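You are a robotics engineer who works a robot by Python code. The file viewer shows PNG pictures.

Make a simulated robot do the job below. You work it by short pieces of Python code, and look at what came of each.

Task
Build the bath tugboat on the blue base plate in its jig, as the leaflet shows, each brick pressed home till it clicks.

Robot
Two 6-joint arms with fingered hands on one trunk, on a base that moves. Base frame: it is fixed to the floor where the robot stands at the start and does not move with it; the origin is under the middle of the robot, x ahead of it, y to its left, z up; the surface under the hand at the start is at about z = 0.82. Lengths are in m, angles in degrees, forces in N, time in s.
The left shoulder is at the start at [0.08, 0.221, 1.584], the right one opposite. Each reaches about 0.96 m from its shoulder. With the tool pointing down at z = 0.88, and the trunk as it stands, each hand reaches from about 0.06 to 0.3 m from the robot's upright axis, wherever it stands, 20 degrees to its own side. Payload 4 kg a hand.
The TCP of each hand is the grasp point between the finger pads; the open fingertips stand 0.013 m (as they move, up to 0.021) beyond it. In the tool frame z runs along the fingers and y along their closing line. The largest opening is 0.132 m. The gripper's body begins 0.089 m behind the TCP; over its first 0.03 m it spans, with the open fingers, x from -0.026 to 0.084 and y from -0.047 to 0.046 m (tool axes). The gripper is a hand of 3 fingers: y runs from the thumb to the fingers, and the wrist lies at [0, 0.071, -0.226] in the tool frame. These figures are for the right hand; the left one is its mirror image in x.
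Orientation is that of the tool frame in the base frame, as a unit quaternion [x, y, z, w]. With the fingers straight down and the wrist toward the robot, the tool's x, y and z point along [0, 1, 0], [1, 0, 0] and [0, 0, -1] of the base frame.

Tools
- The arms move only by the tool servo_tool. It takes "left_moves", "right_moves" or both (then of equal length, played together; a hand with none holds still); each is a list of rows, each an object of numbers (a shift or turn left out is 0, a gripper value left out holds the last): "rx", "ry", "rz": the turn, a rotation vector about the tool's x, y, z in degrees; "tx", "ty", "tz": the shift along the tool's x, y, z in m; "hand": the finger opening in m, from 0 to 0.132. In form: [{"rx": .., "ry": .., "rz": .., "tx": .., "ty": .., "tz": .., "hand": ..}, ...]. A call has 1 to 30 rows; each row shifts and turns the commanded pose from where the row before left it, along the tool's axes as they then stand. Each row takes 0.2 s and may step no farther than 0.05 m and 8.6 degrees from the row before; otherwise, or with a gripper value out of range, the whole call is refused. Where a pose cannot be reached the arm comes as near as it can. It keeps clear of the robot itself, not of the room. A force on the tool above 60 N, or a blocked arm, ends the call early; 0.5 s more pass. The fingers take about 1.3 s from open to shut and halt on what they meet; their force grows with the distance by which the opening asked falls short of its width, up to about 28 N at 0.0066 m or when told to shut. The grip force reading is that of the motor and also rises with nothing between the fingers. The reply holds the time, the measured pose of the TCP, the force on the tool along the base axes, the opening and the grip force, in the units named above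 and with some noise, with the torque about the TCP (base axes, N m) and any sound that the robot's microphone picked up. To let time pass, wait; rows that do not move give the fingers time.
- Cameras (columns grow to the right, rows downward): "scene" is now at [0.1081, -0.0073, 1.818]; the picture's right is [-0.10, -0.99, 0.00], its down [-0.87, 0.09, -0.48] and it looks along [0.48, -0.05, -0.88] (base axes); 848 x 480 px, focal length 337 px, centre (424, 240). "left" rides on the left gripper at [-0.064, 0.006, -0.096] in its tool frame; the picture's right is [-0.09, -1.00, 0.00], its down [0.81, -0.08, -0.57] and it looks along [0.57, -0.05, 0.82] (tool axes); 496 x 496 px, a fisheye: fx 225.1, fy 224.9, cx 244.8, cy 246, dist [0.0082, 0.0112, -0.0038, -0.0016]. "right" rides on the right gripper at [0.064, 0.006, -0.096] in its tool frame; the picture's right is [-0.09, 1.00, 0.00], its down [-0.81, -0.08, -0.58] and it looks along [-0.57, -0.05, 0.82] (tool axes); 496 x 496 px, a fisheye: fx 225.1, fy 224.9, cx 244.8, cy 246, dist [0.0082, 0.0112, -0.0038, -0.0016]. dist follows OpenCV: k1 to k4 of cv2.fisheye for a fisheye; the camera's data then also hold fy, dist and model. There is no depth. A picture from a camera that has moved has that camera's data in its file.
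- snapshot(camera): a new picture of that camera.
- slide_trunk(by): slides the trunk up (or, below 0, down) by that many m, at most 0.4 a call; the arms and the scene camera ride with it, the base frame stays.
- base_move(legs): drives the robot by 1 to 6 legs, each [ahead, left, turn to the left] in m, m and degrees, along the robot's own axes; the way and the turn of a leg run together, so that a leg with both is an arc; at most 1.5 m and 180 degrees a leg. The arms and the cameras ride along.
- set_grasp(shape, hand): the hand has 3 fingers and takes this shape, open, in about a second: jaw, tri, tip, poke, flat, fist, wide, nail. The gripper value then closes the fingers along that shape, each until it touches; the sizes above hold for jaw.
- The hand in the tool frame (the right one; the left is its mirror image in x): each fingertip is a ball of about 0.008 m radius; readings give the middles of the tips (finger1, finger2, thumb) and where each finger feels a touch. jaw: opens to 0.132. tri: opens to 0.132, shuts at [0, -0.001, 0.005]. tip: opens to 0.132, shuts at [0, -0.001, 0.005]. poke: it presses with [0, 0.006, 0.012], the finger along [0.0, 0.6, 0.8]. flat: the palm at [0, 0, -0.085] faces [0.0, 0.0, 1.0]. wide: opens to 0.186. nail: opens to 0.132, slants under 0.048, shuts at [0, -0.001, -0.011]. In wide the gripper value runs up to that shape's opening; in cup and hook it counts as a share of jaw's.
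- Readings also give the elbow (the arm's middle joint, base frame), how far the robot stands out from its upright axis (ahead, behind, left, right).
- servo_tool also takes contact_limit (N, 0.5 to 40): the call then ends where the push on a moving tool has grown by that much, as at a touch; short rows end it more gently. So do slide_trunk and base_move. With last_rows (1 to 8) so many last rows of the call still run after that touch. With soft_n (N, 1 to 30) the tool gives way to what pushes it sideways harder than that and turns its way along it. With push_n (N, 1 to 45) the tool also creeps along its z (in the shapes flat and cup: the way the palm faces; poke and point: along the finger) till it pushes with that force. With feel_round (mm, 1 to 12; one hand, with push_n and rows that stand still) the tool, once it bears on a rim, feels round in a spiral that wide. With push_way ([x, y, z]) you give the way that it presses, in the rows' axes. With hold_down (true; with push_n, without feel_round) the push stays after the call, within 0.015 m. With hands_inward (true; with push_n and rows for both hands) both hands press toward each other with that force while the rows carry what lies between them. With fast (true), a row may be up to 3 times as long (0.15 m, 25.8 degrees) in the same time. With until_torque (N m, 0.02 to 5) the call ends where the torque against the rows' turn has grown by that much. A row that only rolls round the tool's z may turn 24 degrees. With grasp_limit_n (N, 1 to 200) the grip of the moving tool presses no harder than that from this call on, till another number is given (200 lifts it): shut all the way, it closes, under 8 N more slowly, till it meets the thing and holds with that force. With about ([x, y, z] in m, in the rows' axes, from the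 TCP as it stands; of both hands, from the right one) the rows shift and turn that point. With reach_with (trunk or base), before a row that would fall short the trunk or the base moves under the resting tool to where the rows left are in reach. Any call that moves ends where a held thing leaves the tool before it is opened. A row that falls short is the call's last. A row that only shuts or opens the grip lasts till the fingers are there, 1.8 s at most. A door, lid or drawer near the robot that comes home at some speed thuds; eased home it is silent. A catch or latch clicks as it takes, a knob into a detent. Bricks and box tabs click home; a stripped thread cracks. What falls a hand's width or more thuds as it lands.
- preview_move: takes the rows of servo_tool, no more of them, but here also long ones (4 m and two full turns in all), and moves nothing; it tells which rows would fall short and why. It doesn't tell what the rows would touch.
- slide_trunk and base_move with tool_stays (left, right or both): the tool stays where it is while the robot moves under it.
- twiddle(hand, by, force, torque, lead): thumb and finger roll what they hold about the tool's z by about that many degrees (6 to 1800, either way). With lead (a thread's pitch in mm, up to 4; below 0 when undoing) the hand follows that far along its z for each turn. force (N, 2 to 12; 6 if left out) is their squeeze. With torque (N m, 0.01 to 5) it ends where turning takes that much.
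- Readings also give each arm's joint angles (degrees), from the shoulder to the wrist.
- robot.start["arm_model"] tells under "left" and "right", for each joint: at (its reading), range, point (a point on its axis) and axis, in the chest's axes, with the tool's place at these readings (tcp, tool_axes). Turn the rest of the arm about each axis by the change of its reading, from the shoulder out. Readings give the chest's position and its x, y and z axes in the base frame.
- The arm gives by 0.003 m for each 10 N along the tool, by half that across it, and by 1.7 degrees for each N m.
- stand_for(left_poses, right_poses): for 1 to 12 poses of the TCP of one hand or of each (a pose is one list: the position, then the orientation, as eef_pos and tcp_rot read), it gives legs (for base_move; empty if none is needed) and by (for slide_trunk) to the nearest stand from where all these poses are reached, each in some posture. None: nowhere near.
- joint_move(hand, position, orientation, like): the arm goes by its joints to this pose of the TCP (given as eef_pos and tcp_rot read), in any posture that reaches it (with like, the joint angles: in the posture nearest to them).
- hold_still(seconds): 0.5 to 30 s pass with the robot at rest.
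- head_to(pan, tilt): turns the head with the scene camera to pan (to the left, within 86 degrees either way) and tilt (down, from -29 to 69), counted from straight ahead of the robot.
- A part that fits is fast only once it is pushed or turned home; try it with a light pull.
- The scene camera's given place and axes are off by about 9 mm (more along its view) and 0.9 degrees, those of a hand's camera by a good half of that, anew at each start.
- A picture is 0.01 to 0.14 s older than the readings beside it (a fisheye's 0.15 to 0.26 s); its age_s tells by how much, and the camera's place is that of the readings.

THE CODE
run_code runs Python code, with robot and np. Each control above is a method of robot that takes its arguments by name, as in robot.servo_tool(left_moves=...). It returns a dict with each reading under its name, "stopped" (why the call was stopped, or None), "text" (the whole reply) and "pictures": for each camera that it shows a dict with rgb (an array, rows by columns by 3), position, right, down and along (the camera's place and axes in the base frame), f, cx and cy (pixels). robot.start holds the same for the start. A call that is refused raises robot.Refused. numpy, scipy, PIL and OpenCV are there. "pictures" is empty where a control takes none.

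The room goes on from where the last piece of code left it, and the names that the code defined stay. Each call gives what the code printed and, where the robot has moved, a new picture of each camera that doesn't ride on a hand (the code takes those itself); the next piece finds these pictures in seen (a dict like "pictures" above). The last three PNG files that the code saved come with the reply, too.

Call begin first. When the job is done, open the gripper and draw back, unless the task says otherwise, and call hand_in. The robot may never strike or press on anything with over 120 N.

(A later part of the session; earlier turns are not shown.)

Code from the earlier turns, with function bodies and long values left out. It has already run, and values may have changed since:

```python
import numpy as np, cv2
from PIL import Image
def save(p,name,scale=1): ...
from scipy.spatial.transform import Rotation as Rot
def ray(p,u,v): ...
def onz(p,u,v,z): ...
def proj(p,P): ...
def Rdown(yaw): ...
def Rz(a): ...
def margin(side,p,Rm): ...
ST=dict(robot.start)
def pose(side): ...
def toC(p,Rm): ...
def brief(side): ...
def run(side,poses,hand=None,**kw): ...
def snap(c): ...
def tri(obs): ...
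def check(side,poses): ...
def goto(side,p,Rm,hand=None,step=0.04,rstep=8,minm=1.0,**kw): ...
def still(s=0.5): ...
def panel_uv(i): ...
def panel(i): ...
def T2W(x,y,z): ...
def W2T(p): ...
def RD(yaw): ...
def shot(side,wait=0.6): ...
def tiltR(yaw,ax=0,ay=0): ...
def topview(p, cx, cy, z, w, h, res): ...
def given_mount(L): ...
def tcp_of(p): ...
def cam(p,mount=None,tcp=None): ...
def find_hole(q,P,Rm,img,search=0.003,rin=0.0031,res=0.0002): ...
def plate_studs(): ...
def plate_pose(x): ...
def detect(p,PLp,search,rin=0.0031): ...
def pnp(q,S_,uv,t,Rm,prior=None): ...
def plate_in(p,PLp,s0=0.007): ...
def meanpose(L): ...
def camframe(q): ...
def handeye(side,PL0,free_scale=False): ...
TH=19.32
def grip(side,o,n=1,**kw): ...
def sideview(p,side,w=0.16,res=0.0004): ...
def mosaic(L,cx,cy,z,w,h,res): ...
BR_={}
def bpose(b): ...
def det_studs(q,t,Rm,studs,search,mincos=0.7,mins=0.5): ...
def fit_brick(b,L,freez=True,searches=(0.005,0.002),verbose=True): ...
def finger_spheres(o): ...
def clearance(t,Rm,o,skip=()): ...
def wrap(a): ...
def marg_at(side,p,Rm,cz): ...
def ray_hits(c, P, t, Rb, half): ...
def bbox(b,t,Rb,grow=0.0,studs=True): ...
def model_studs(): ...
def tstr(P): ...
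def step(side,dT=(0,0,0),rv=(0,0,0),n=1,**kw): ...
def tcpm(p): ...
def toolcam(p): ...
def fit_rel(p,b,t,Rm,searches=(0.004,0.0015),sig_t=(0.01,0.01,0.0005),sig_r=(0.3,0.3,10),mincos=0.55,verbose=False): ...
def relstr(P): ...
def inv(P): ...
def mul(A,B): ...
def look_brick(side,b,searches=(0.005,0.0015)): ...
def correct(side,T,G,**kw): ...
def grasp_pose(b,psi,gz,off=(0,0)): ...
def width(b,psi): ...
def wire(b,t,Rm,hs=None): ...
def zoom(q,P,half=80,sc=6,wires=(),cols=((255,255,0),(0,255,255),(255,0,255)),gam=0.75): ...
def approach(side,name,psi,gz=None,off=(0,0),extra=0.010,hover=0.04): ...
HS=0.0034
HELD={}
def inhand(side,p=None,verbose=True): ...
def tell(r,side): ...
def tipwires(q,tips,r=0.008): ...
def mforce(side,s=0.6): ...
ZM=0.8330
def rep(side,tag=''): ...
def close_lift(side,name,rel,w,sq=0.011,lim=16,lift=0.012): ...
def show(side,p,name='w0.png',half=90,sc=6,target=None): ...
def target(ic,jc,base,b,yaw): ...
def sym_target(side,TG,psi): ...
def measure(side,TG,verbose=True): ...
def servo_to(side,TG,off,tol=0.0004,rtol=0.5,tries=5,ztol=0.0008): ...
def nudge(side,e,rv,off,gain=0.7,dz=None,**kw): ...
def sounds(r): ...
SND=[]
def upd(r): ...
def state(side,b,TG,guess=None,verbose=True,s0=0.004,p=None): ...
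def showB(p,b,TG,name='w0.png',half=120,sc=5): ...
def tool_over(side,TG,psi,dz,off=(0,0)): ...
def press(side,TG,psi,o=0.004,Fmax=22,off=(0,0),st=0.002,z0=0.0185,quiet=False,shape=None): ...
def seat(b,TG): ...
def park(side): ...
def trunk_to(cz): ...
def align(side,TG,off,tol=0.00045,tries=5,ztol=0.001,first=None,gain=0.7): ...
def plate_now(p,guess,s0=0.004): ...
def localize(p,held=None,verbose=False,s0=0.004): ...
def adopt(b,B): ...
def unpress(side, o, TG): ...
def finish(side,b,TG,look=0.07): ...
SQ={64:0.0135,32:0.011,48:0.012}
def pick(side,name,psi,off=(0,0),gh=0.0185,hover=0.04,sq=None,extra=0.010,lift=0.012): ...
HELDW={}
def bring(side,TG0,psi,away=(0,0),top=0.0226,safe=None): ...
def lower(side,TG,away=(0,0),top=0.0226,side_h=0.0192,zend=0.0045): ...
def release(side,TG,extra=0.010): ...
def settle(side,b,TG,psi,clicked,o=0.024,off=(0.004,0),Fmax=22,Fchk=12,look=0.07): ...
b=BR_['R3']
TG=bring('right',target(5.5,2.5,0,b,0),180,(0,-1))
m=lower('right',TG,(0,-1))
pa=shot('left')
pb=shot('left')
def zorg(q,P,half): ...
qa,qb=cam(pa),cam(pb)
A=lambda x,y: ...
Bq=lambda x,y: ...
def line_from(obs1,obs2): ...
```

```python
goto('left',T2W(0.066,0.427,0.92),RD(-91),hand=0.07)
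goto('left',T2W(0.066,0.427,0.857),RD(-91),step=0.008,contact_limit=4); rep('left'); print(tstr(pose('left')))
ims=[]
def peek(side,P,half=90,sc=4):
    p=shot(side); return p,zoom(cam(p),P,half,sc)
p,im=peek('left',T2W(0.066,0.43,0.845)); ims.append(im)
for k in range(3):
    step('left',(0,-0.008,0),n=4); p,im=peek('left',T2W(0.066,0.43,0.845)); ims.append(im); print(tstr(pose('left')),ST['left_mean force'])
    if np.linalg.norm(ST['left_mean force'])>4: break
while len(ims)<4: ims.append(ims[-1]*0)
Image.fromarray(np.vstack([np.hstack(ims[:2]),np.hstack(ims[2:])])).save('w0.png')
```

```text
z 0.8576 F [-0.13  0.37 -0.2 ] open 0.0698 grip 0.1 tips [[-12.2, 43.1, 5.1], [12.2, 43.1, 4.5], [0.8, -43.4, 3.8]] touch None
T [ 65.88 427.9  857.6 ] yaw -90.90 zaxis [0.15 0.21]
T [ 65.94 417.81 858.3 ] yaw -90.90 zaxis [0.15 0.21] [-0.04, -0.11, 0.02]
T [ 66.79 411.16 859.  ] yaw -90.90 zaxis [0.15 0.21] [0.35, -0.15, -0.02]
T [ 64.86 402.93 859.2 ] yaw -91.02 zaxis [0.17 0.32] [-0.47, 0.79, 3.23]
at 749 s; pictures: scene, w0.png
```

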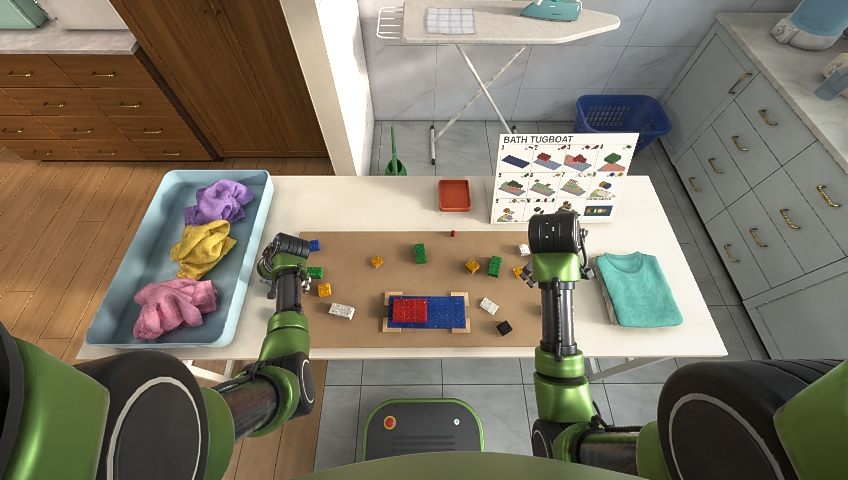

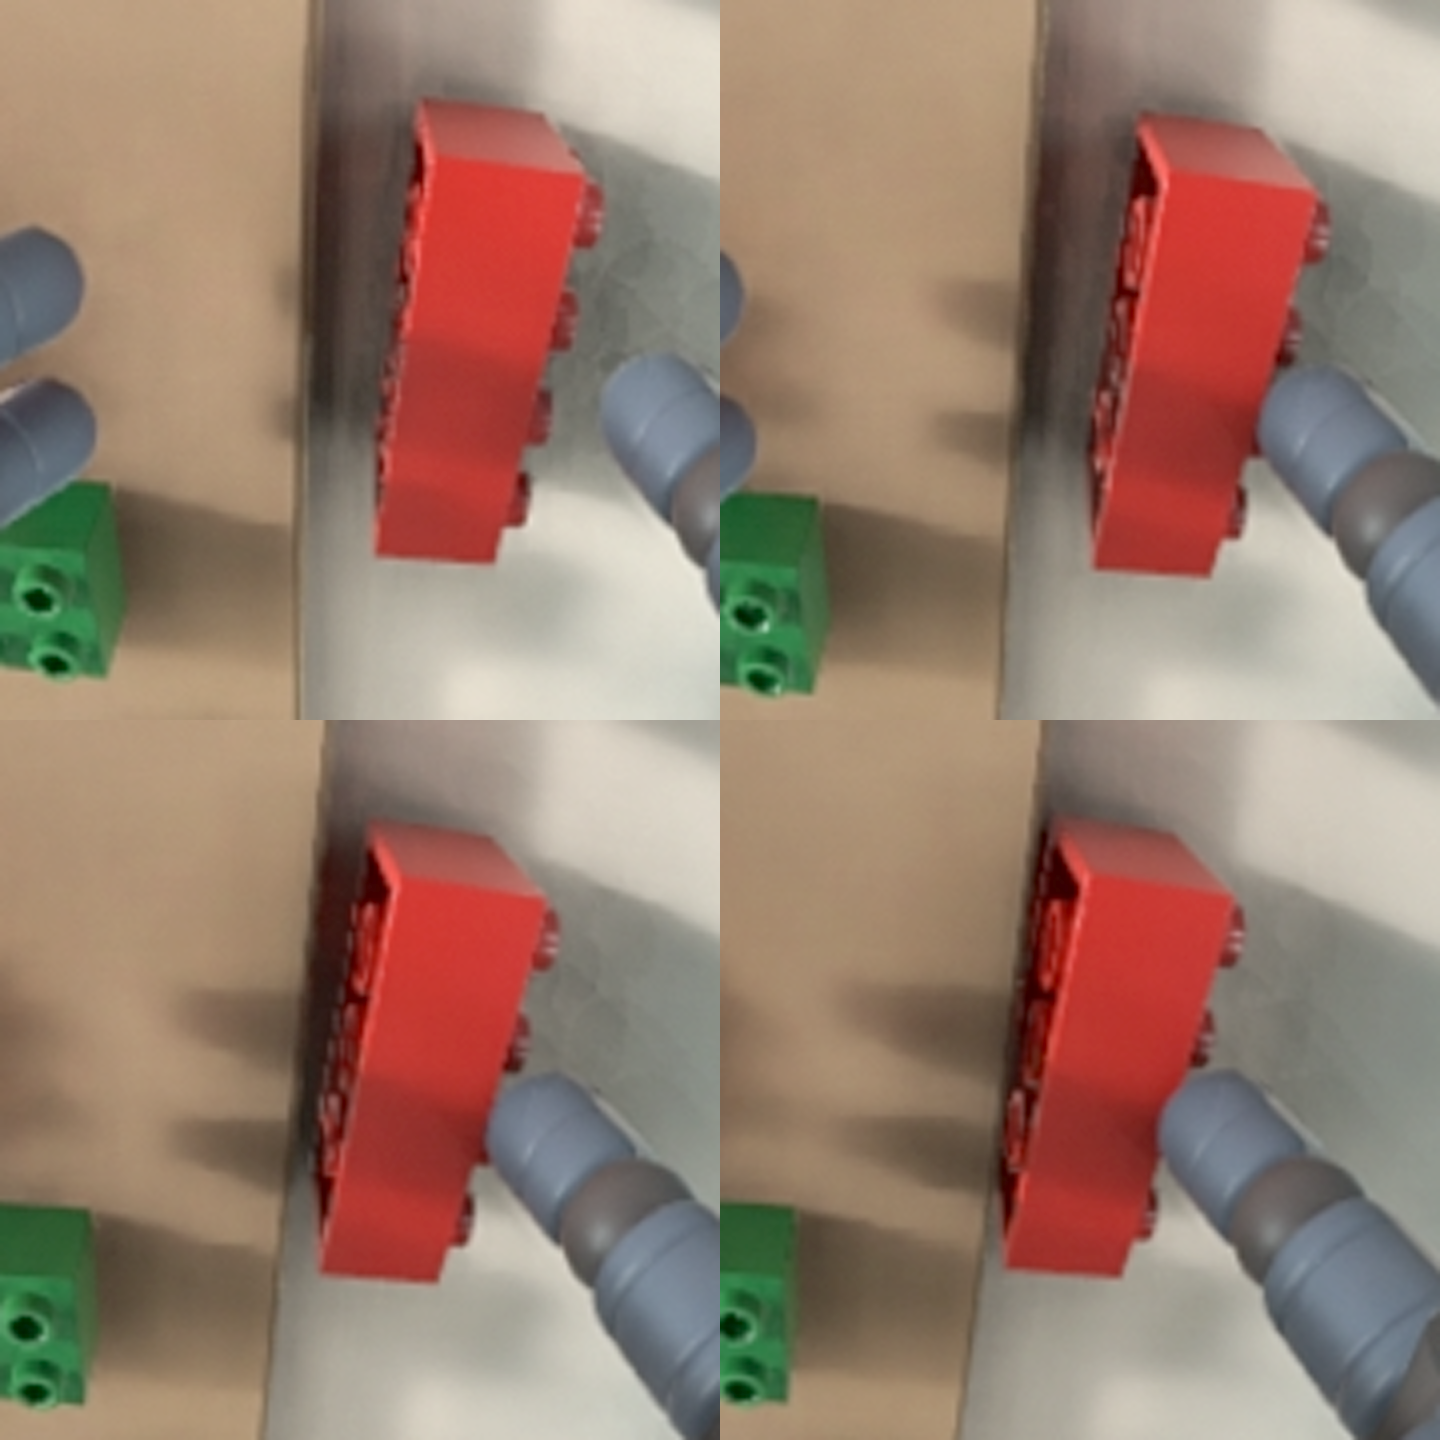

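```python
step('left',(0,0.008,0),n=2); grip('left',0.055,2)
def thumb_at(Y,z,X=0.065,psi=-91):
    Rm=RD(psi); return T2W(X,Y,z)-Rm@np.array([0,-0.0358,0.004]),Rm
goto('left',*thumb_at(0.455,0.8462),step=0.005); p,im=peek('left',T2W(0.066,0.42,0.845)); ims=[im]; print(tstr(pose('left')),ST['left_mean force'])
def arc(a0,a1,n,r0,r1):
    return [thumb_at(0.420+r*np.cos(np.radians(a)),0.833+r*np.sin(np.radians(a))) for a,r in zip(np.linspace(a0,a1,n),np.linspace(r0,r1,n))]
for seg in ([thumb_at(0.451,0.8462)]+arc(26,50,6,0.0318,0.0305),arc(55,80,6,0.0305,0.030),arc(85,105,5,0.030,0.030)):
    run('left',seg); p,im=peek('left',T2W(0.066,0.42,0.845)); ims.append(im); print(tstr(pose('left')),ST['left_mean force'])
    if np.linalg.norm(ST['left_mean force'])>5: break
while len(ims)<4: ims.append(ims[-1]*0)
Image.fromarray(np.vstack([np.hstack(ims[:2]),np.hstack(ims[2:])])).save('w0.png')
```

```text
T [ 64.82 418.84 851.5 ] yaw -90.79 zaxis [ 0.23 -0.04] [0.27, 0.27, -0.22]
T [ 64.54 404.42 860.5 ] yaw -90.91 zaxis [-0.28  0.4 ] [-0.86, 0.58, 6.2]
at 756 s; pictures: scene, w0.png
```

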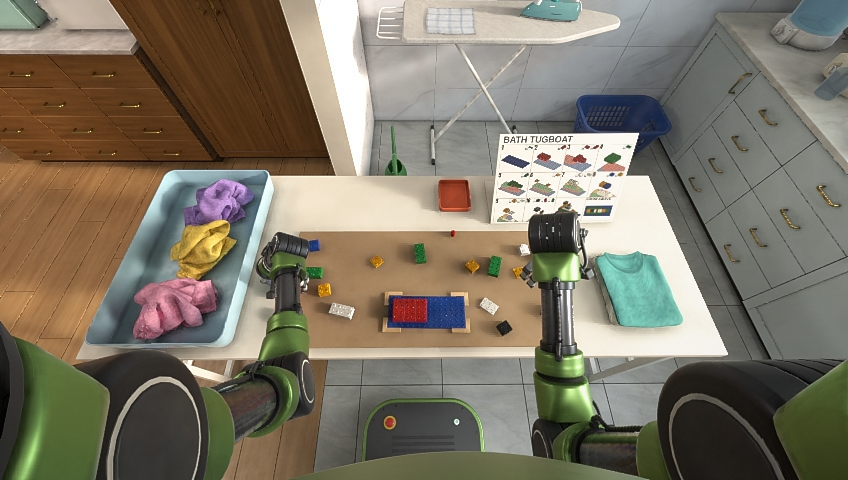

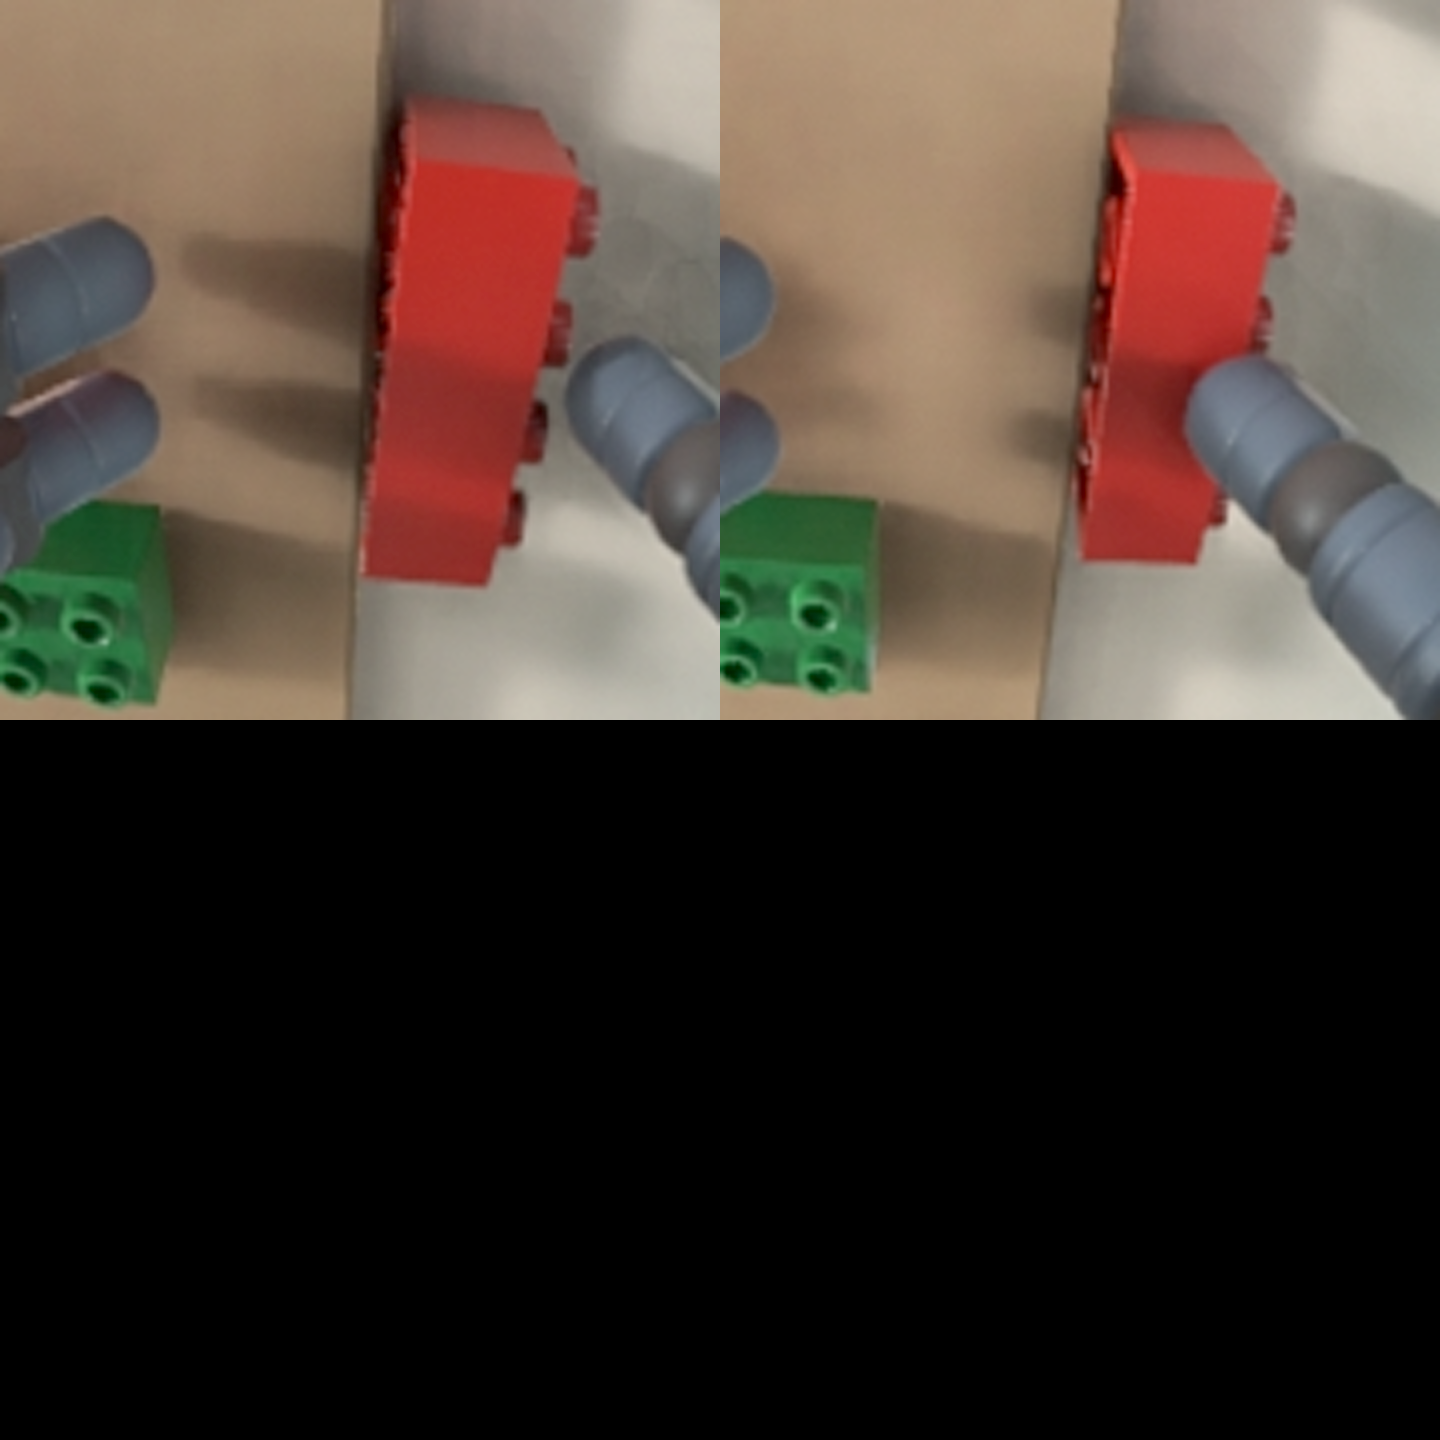

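```python
step('left',(0,0.002,0.012),n=4); step('left',(0,0,0.07),n=3); grip('left',0.125,1)
goto('left',T2W(0.07,0.42,0.97),RD(-90)); pa=shot('left')
goto('left',T2W(0.08,0.37,0.90),RD(-45)); pb=shot('left')
def radial(p,name):
    # view on the plane X=const: columns Y, rows z
    q=cam(p); return q
save(pa,'l.png',2); save(pb,'r.png',2)
```

```text
at 763 s; pictures: scene, l.png, r.png
```

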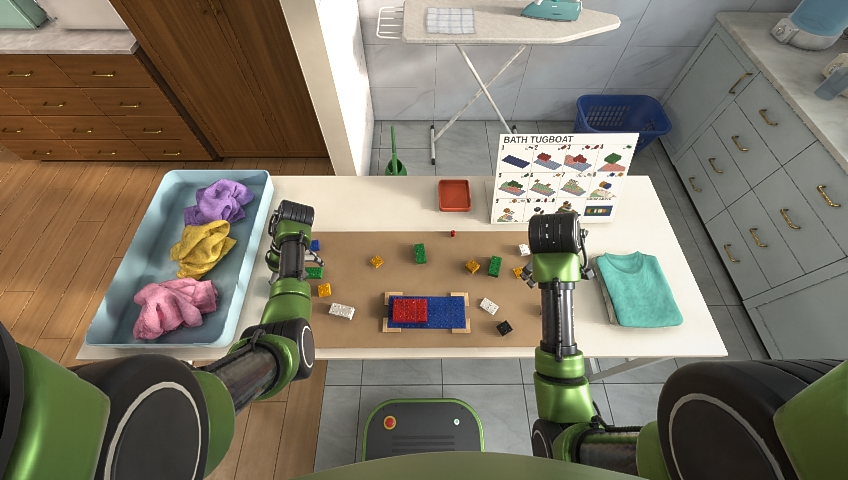

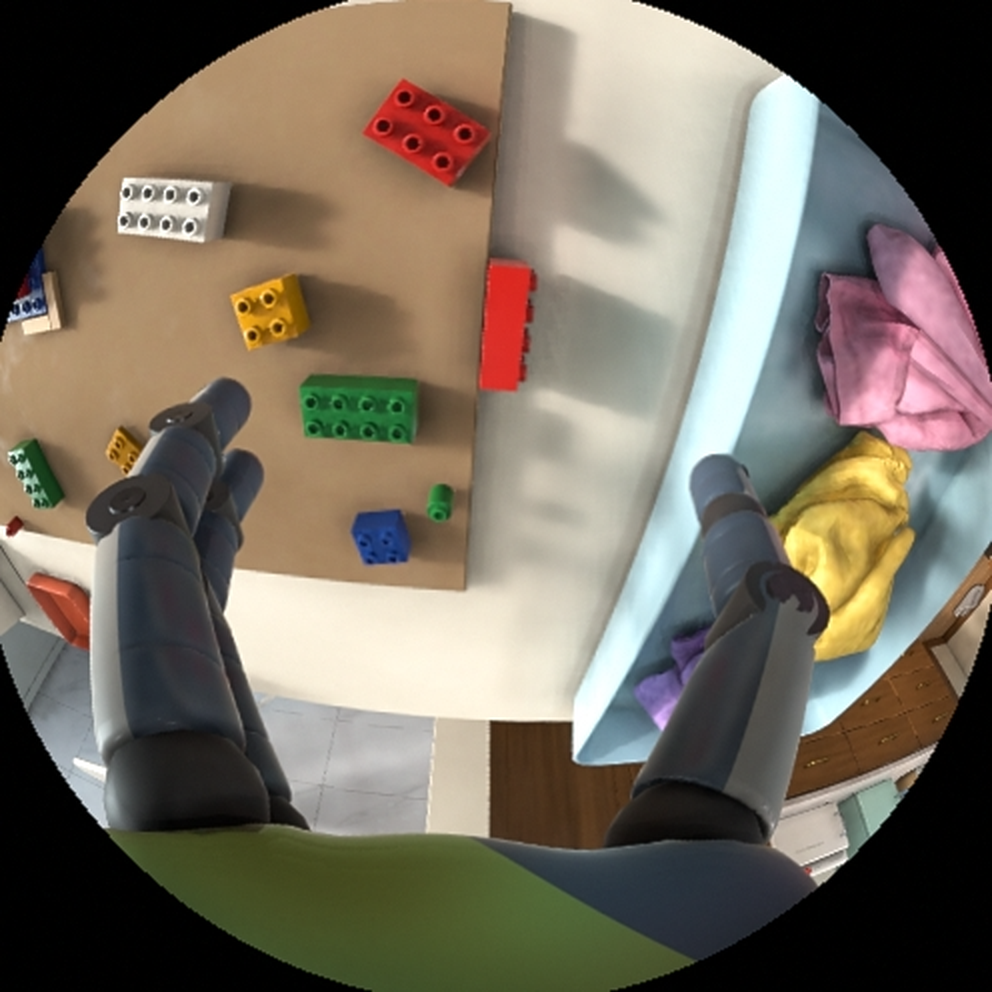

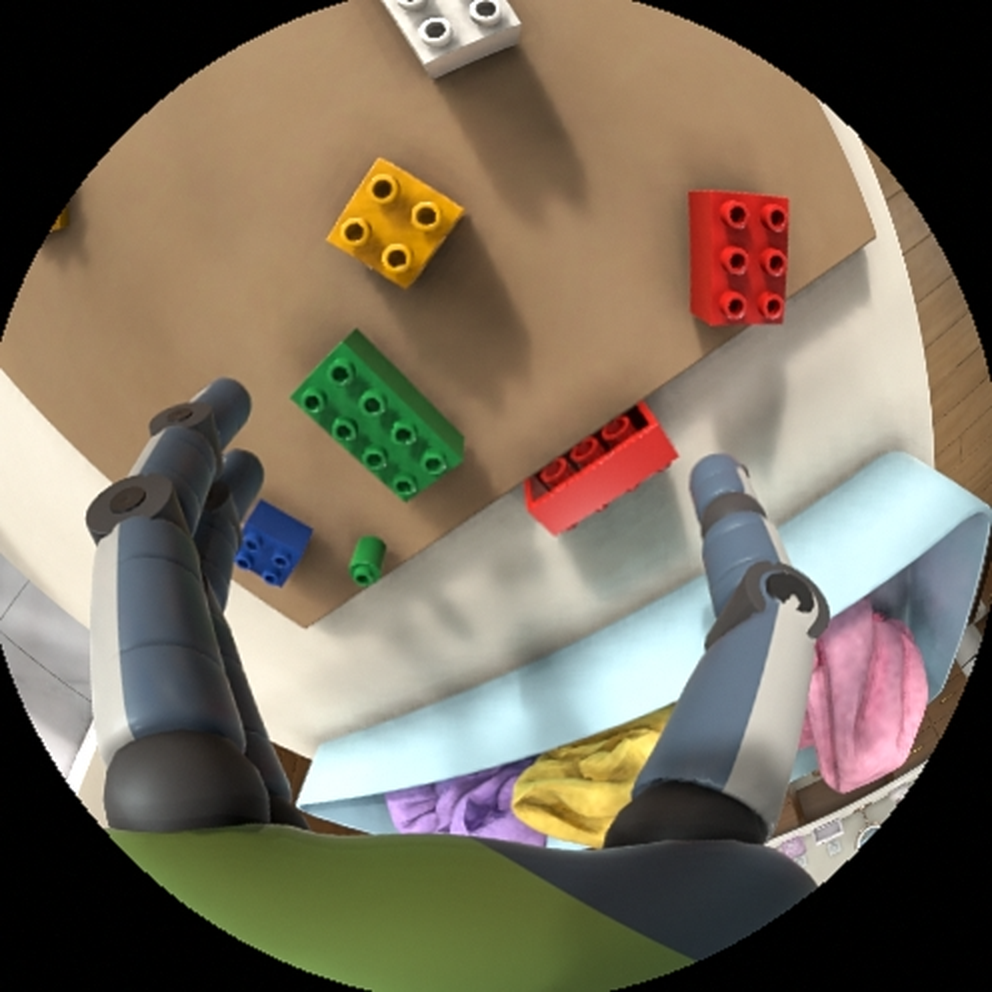

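```python
qa,qb=cam(pa),cam(pb)
A=lambda x,y:(qa,(x+.5)/2-.5,(y+.5)/2-.5); Bq=lambda x,y:(qb,(x+.5)/2-.5,(y+.5)/2-.5)
print('rim',line_from([A(803,210),A(740,420)],[Bq(450,778),Bq(880,583)]))
print('foot',line_from([A(740,180),A(690,420)],[Bq(450,700),Bq(830,497)]))
for n,a,b_ in [('near under top',(489,260),(655,425)),('near stud top',(533,263),(679,455)),('far under top',(481,389),(526,503)),('far stud top',(518,391),(557,536))]:
    print(n,W2T(tri([A(*a),Bq(*b_)])).round(4),W2T(onz(*A(*a),0.8535)).round(4))
def leanR(psi,lean): return Rz(np.radians(TH))@Rot.from_euler('x',lean,degrees=True).as_matrix()@Rdown(psi)
print(Rz(np.radians(TH)).T@leanR(0,-45)[:,2])
for psi in (0,180):
  for lean in (-50,-45,-35,-20,0,20,35,45):
    print(psi,lean,[[int(marg_at('left',T2W(0.066,Y,z),leanR(psi,lean),cz)[0]) for cz in (1.585,1.54,1.5,1.45,1.40)] for Y,z in((0.43,0.845),(0.38,0.88))])
```

```text
rim [array([-0.021,  0.541,  0.896]), array([0.077, 0.539, 0.898])]
foot [array([-0.035,  0.544,  0.83 ]), array([0.114, 0.555, 0.824])]
near under top [0.0331 0.4202 0.853 ] [0.0317 0.4199 0.8535]
near stud top [0.0318 0.4403 0.851 ] [0.031  0.4399 0.8535]
far under top [0.0976 0.4219 0.8481] [0.0969 0.4219 0.8535]
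far stud top [0.0949 0.4406 0.8543] [0.0961 0.4407 0.8535]
[ 3.38157289e-19 -7.07106781e-01 -7.07106781e-01]
0 -50 [[-99, -99, -99, -99, -99], [-99, -99, -99, -6, -25]]
0 -45 [[-99, -99, -99, -99, -99], [-99, -99, -99, -14, -26]]
0 -35 [[-99, -99, -99, 2, -16], [-99, -99, -5, -18, -27]]
0 -20 [[-99, -99, 4, -9, -18], [-99, 0, -9, -19, -27]]
0 0 [[-99, 10, 0, -9, -17], [8, -2, -9, -18, -25]]
0 20 [[-99, 10, 1, -6, -13], [9, 0, -7, -15, -22]]
0 35 [[-99, 12, 3, -4, -11], [12, 1, -5, -13, -19]]
0 45 [[-99, 13, 5, -3, -9], [-99, 2, -4, -12, -18]]
180 -50 [[-99, -99, 15, 32, 26], [-99, 38, 33, 24, 16]]
180 -45 [[-99, -99, 35, 34, 25], [24, 39, 31, 23, 16]]
180 -35 [[-99, 38, 40, 32, 25], [45, 36, 29, 22, 16]]
180 -20 [[44, 43, 37, 30, 25], [39, 32, 27, 21, 16]]
180 0 [[42, 36, 32, 28, 24], [28, 24, 21, 18, 16]]
180 20 [[18, 19, 19, 19, 20], [5, 7, 9, 10, 11]]
180 35 [[5, -7, 0, 6, 11], [5, -4, -5, 0, 5]]
180 45 [[30, 11, 0, -5, 2], [20, 8, 0, -7, 0]]
at 763 s; pictures: none, as the robot has not moved
```

```python
goto('left',T2W(0.03,0.37,0.90),RD(-50),hand=0.045); trunk_to(1.583)
b=BR_['R5']
pick('left','R5',-31,hover=0.03)
step('left',(0,0,0.028),n=2); print(tstr(pose('left')))
def pusher_at(Y,z,X=0.064,psi=-2):
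    # lower front edge of the held 2x3 (its end toward -Y) at (Y,z)
    b,rel=HELD['left']; Rm=RD(psi); t=T2W(X,Y+0.024,z+0.0226)
    return t-Rm@rel[0],Rm
for cz in (1.583,1.56,1.54,1.52): print(cz,[int(marg_at('left',*pusher_at(Y,z),cz)[0]) for Y,z in((0.452,0.865),(0.452,0.844),(0.43,0.857),(0.41,0.86))])
```

```text
clearance (np.float64(0.04330205758969836), 'Y1')
  studs 6 res 0.09 in tool mm [-1.53  0.19 27.83] yaw -0.10 tilt(x,y) [0.24 0.17]
  studs 6 res 0.08 in tool mm [ 0.03  0.59 15.44] yaw -0.06 tilt(x,y) [0.25 0.19]
  studs 6 res 0.10 in tool mm [ 0.85 -0.62 -3.86] yaw -0.09 tilt(x,y) [-0.01 -0.28]
  studs 6 res 0.16 in tool mm [ 0.01  0.13 -3.49] yaw -0.25 tilt(x,y) [-0.45 -0.18]
grasp error mm [0.04 0.14 0.61] zseen 0.8560
held z 0.8642 F [-0.01 -0.1   0.03] open 0.0249 grip 15.3 tips [[-12.8, 19.9, 4.4], [11.9, 19.2, 5.4], [0.5, -18.2, 3.6]] touch [[-0.012, 0.016, 0.0041], [0.0124, 0.016, 0.0044], [-0.0004, -0.0145, 0.0024]]
  studs 6 res 0.12 in tool mm [-0.19  0.41 -1.69] yaw -0.26 tilt(x,y) [-0.72  2.8 ]
T [-29.72 387.35 892.2 ] yaw -31.41 zaxis [-0.25 -0.33]
1.583 [17, -99, 16, 12]
1.56 [9, 16, 9, 6]
1.54 [4, 9, 4, 1]
1.52 [0, 4, 0, -2]
at 776 s; pictures: scene
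```

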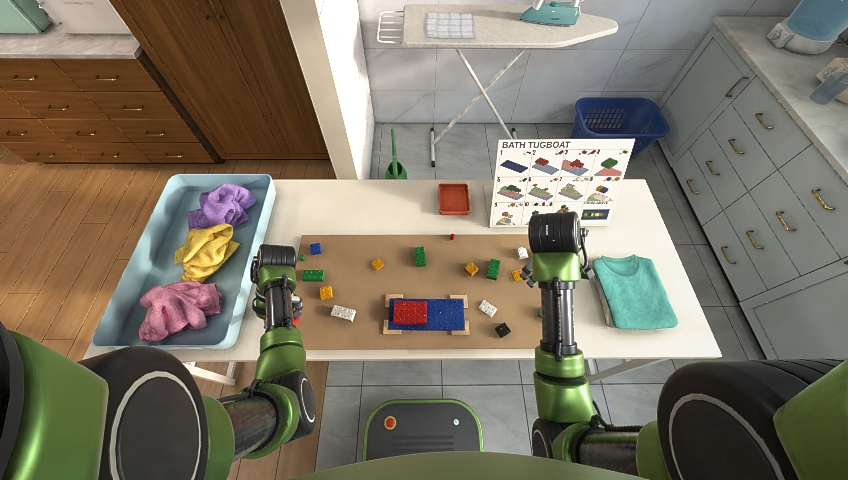

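```python
goto('left',*pusher_at(0.456,0.878),step=0.02,rstep=5); trunk_to(1.555); inhand('left')
goto('left',*pusher_at(0.450,0.8435),step=0.005); p,im=peek('left',T2W(0.066,0.43,0.85),100,4); ims=[im]; print(tstr(pose('left')),ST['left_mean force'])
def arc2(t0,t1,n,r0,r1):
    return [pusher_at(0.4205+r*np.cos(np.radians(a+25)),0.833+r*np.sin(np.radians(a+25))) for a,r in zip(np.linspace(t0,t1,n),np.linspace(r0,r1,n))]
for seg in ([pusher_at(0.446,0.8435)]+arc2(3,30,6,0.026,0.0255),arc2(36,58,5,0.0255,0.026),arc2(64,85,5,0.026,0.027)):
    run('left',seg); p,im=peek('left',T2W(0.066,0.42,0.85),100,4); ims.append(im); print(tstr(pose('left')),ST['left_mean force']); inhand('left',p)
    if np.linalg.norm(ST['left_mean force'])>2.5: break
while len(ims)<4: ims.append(ims[-1]*0)
Image.fromarray(np.vstack([np.hstack(ims[:2]),np.hstack(ims[2:])])).save('w0.png')
```

```text
studs 6 res 0.06 in tool mm [-0.19 -0.16 -1.39] yaw -0.29 tilt(x,y) [-0.27  1.56]
T [ 61.87 473.28 864.2 ] yaw -2.23 zaxis [-0.09 -0.06] [-0.02, -0.2, -0.39]
STOPPED stopped in row 7 (left hand): the held thing left the tool; the commanded pose is now the measured one
T [ 64.83 462.71 873.  ] yaw -2.23 zaxis [-0.09 -0.06] [-0.08, -0.1, 0.16]
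fit_rel: none seen
T [ 64.51 447.88 878.8 ] yaw -2.23 zaxis [-0.09 -0.06] [-0.12, -0.24, 0.08]
fit_rel: none seen
T [ 63.99 434.92 879.8 ] yaw -1.66 zaxis [-0.19 -0.13] [-0.04, -0.08, 0.1]
fit_rel: none seen
at 789 s; pictures: scene, w0.png
```

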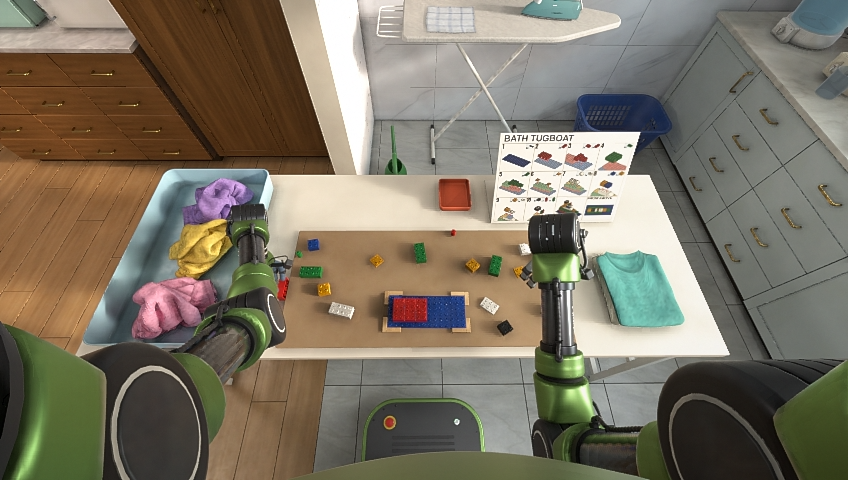

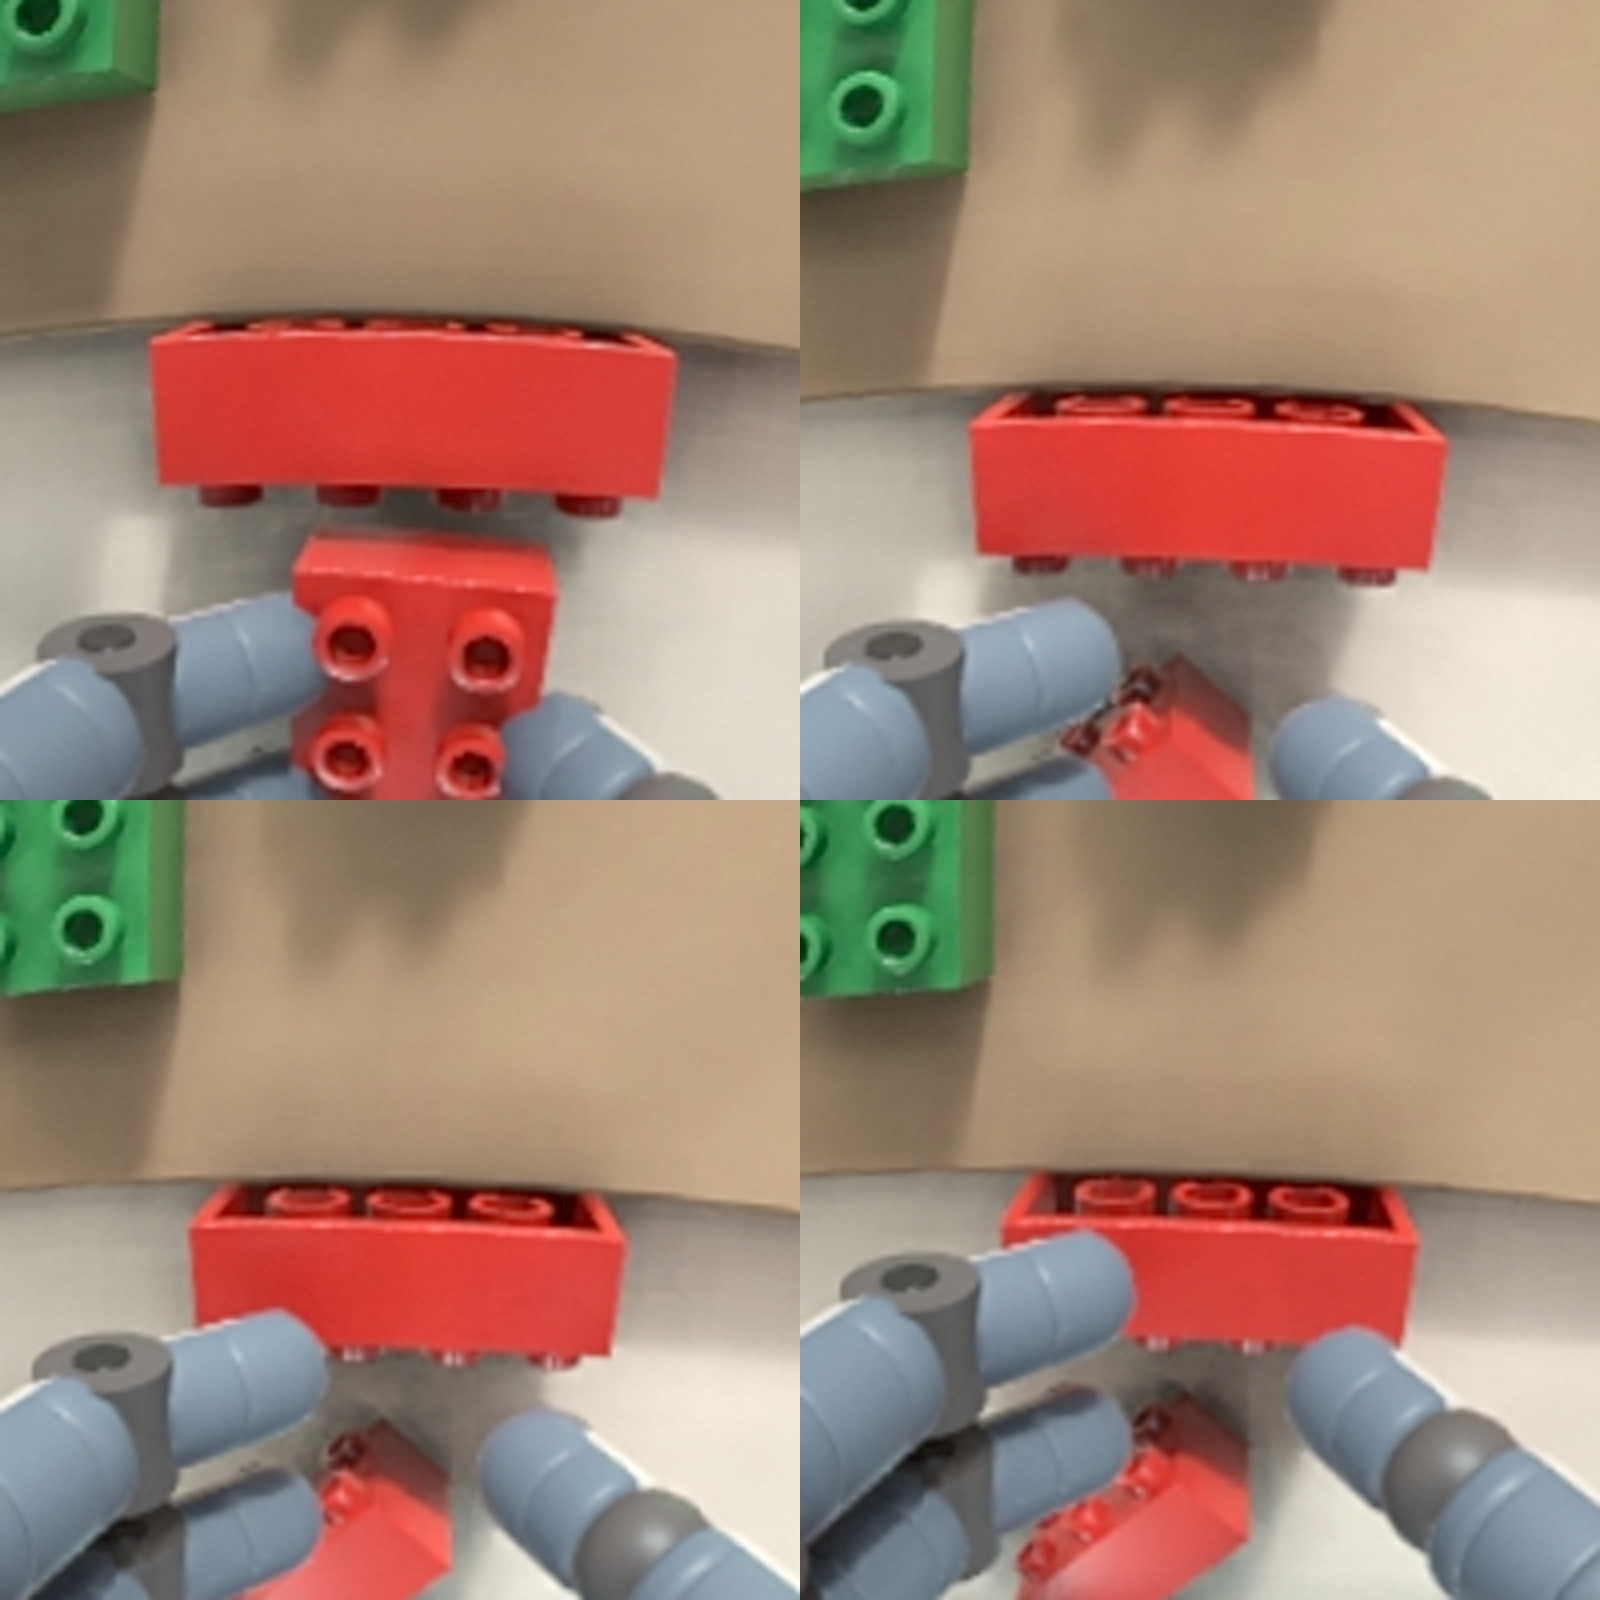

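```python
HELD.pop('left'); BR_['R5'].update(on='side',x=0.07,y=0.49)
goto('left',T2W(0.07,0.43,0.93),RD(-20),hand=0.11); pa=shot('left')
goto('left',T2W(0.09,0.44,0.95),RD(-80)); pb=shot('left')
C0=T2W(0.07,0.47,0.845)
Image.fromarray(zoom(cam(pa),C0,100,5)).save('w0.png'); Image.fromarray(zoom(cam(pb),C0,100,5)).save('w1.png')
oa,ob=zorg(cam(pa),C0,100),zorg(cam(pb),C0,100)
```

```text
Traceback (most recent call last):
  File "code81", line 3, in <module>
    goto('left',T2W(0.07,0.43,0.93),RD(-20),hand=0.11); pa=shot('left')
    ~~~~^^^^^^^^^^^^^^^^^^^^^^^^^^^^^^^^^^^^^^^^^^^^^^
  File "code14", line 10, in goto
    if ms.min()<minm: raise RuntimeError('margin %s'%ms.round(0))
                      ^^^^^^^^^^^^^^^^^^^^^^^^^^^^^^^^^^^^^^^^^^^
RuntimeError: margin [3. 1. 0.]
at 789 s; pictures: none, as the robot has not moved
```

```python
p=snap('scene'); save(p,'w0.png',2)
pl=shot('left'); save(pl,'w1.png',2)
```

```text
at 789 s; pictures: scene, w0.png, w1.png
```

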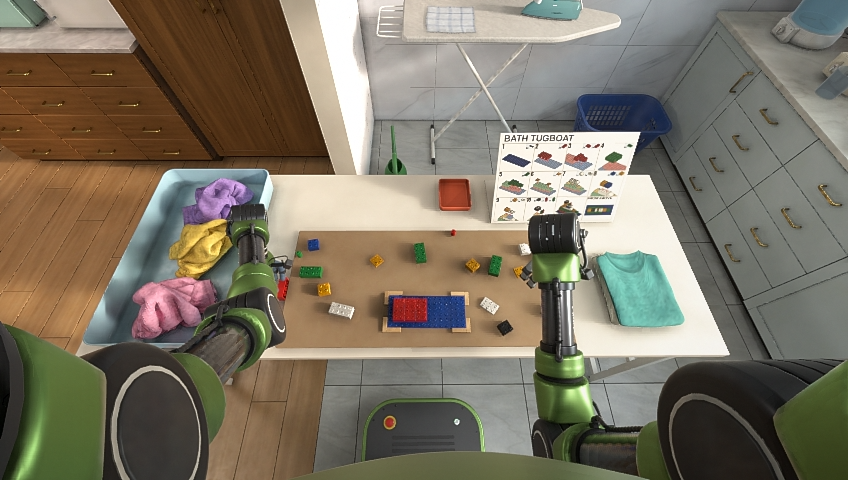

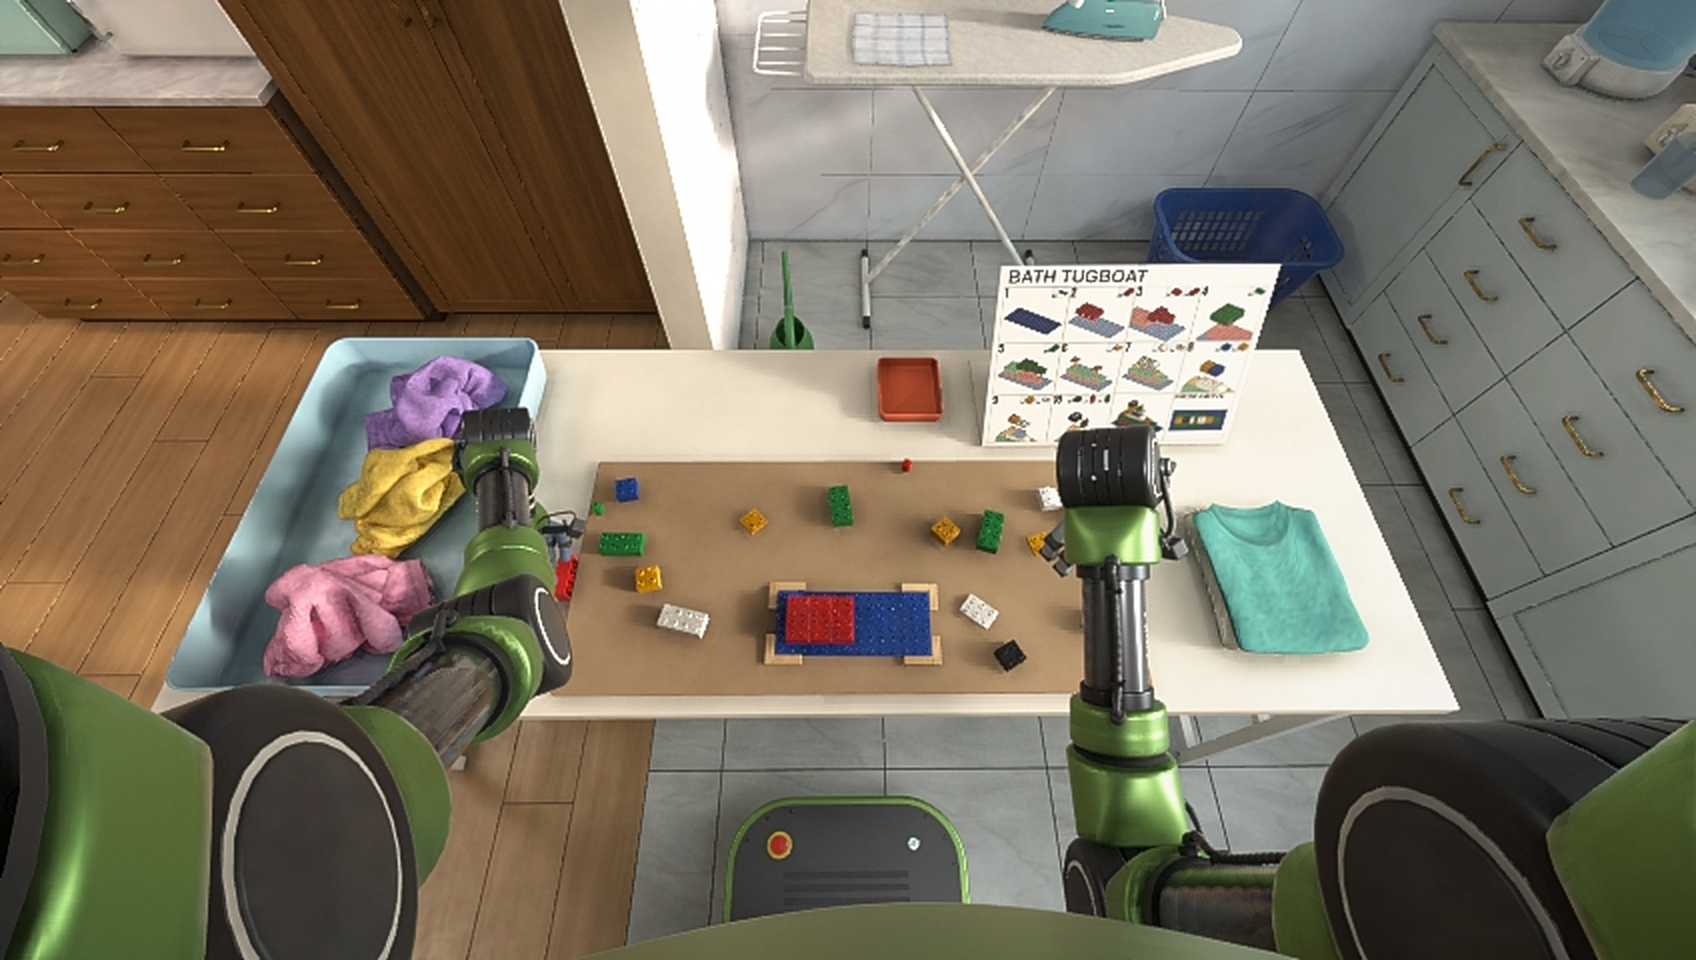

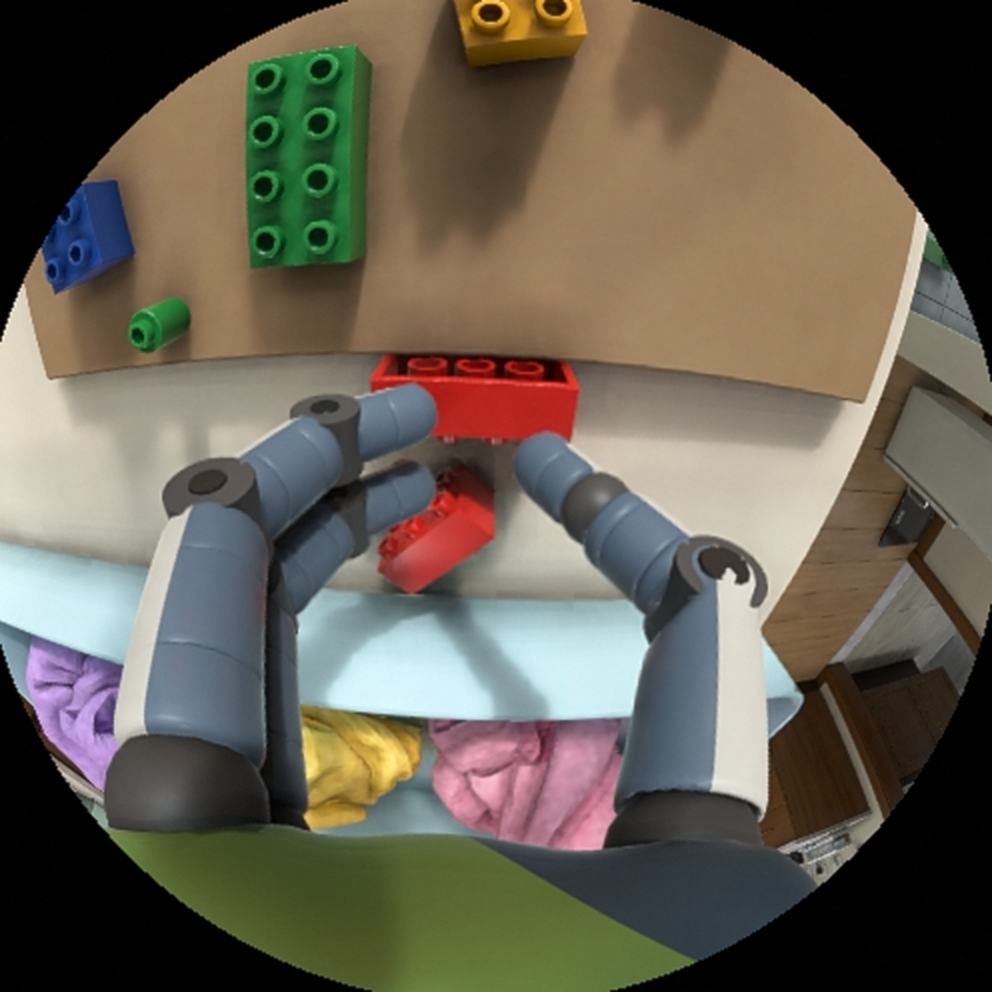

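```python
step('left',(0,0,0.004))
trunk_to(1.583)
brief('left')
grip('left',0.074,1)
pA=shot('left'); save(pA,'w0.png',2)
for psi,P in ((-60,(0.07,0.44,0.93)),(-30,(0.07,0.44,0.92)),(0,(0.064,0.43,0.90)),(45,(0.07,0.47,0.90)),(-135,(0.07,0.49,0.86))):
    print(psi,margin('left',*toC(T2W(*P),RD(psi))))
```

```text
left t 790.8 p [0.6083 0.3401 0.9128] yaw 17.7 z [ 0.    -0.003 -1.   ] F [-0.1, 0.0, -0.9] open 0.0196 grip 0.1 q [22.8, 25.6, 0.0, 50.1, -17.3, -112.0, -26.8] stopped None
-60 (np.float64(23.34046527484533), array([ 18.14213714,  15.84908735,   0.        ,  67.52915749,
       -39.17458015, -91.65953473, -77.44842592]))
-30 (np.float64(11.209116585313538), array([  19.93041414,   22.79301987,    0.        ,   55.49477718,
        -30.96781821, -103.79088341,  -51.60858692]))
0 (np.float64(6.389732579660588), array([  22.39009523,   27.55379276,    0.        ,   44.27056916,
        -15.68163753, -108.61026742,  -23.56129031]))
45 (np.float64(11.836336045621835), array([  31.61047433,   37.58442547,    0.        ,   26.46966194,
          8.09604996, -103.16366395,   11.28931733]))
-135 (np.float64(15.968589838162586), array([  29.82167449,   10.62398137,    0.        ,   62.44779628,
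        -15.81414329,  -34.83942107, -156.03141016]))
at 792 s; pictures: scene, w0.png
```

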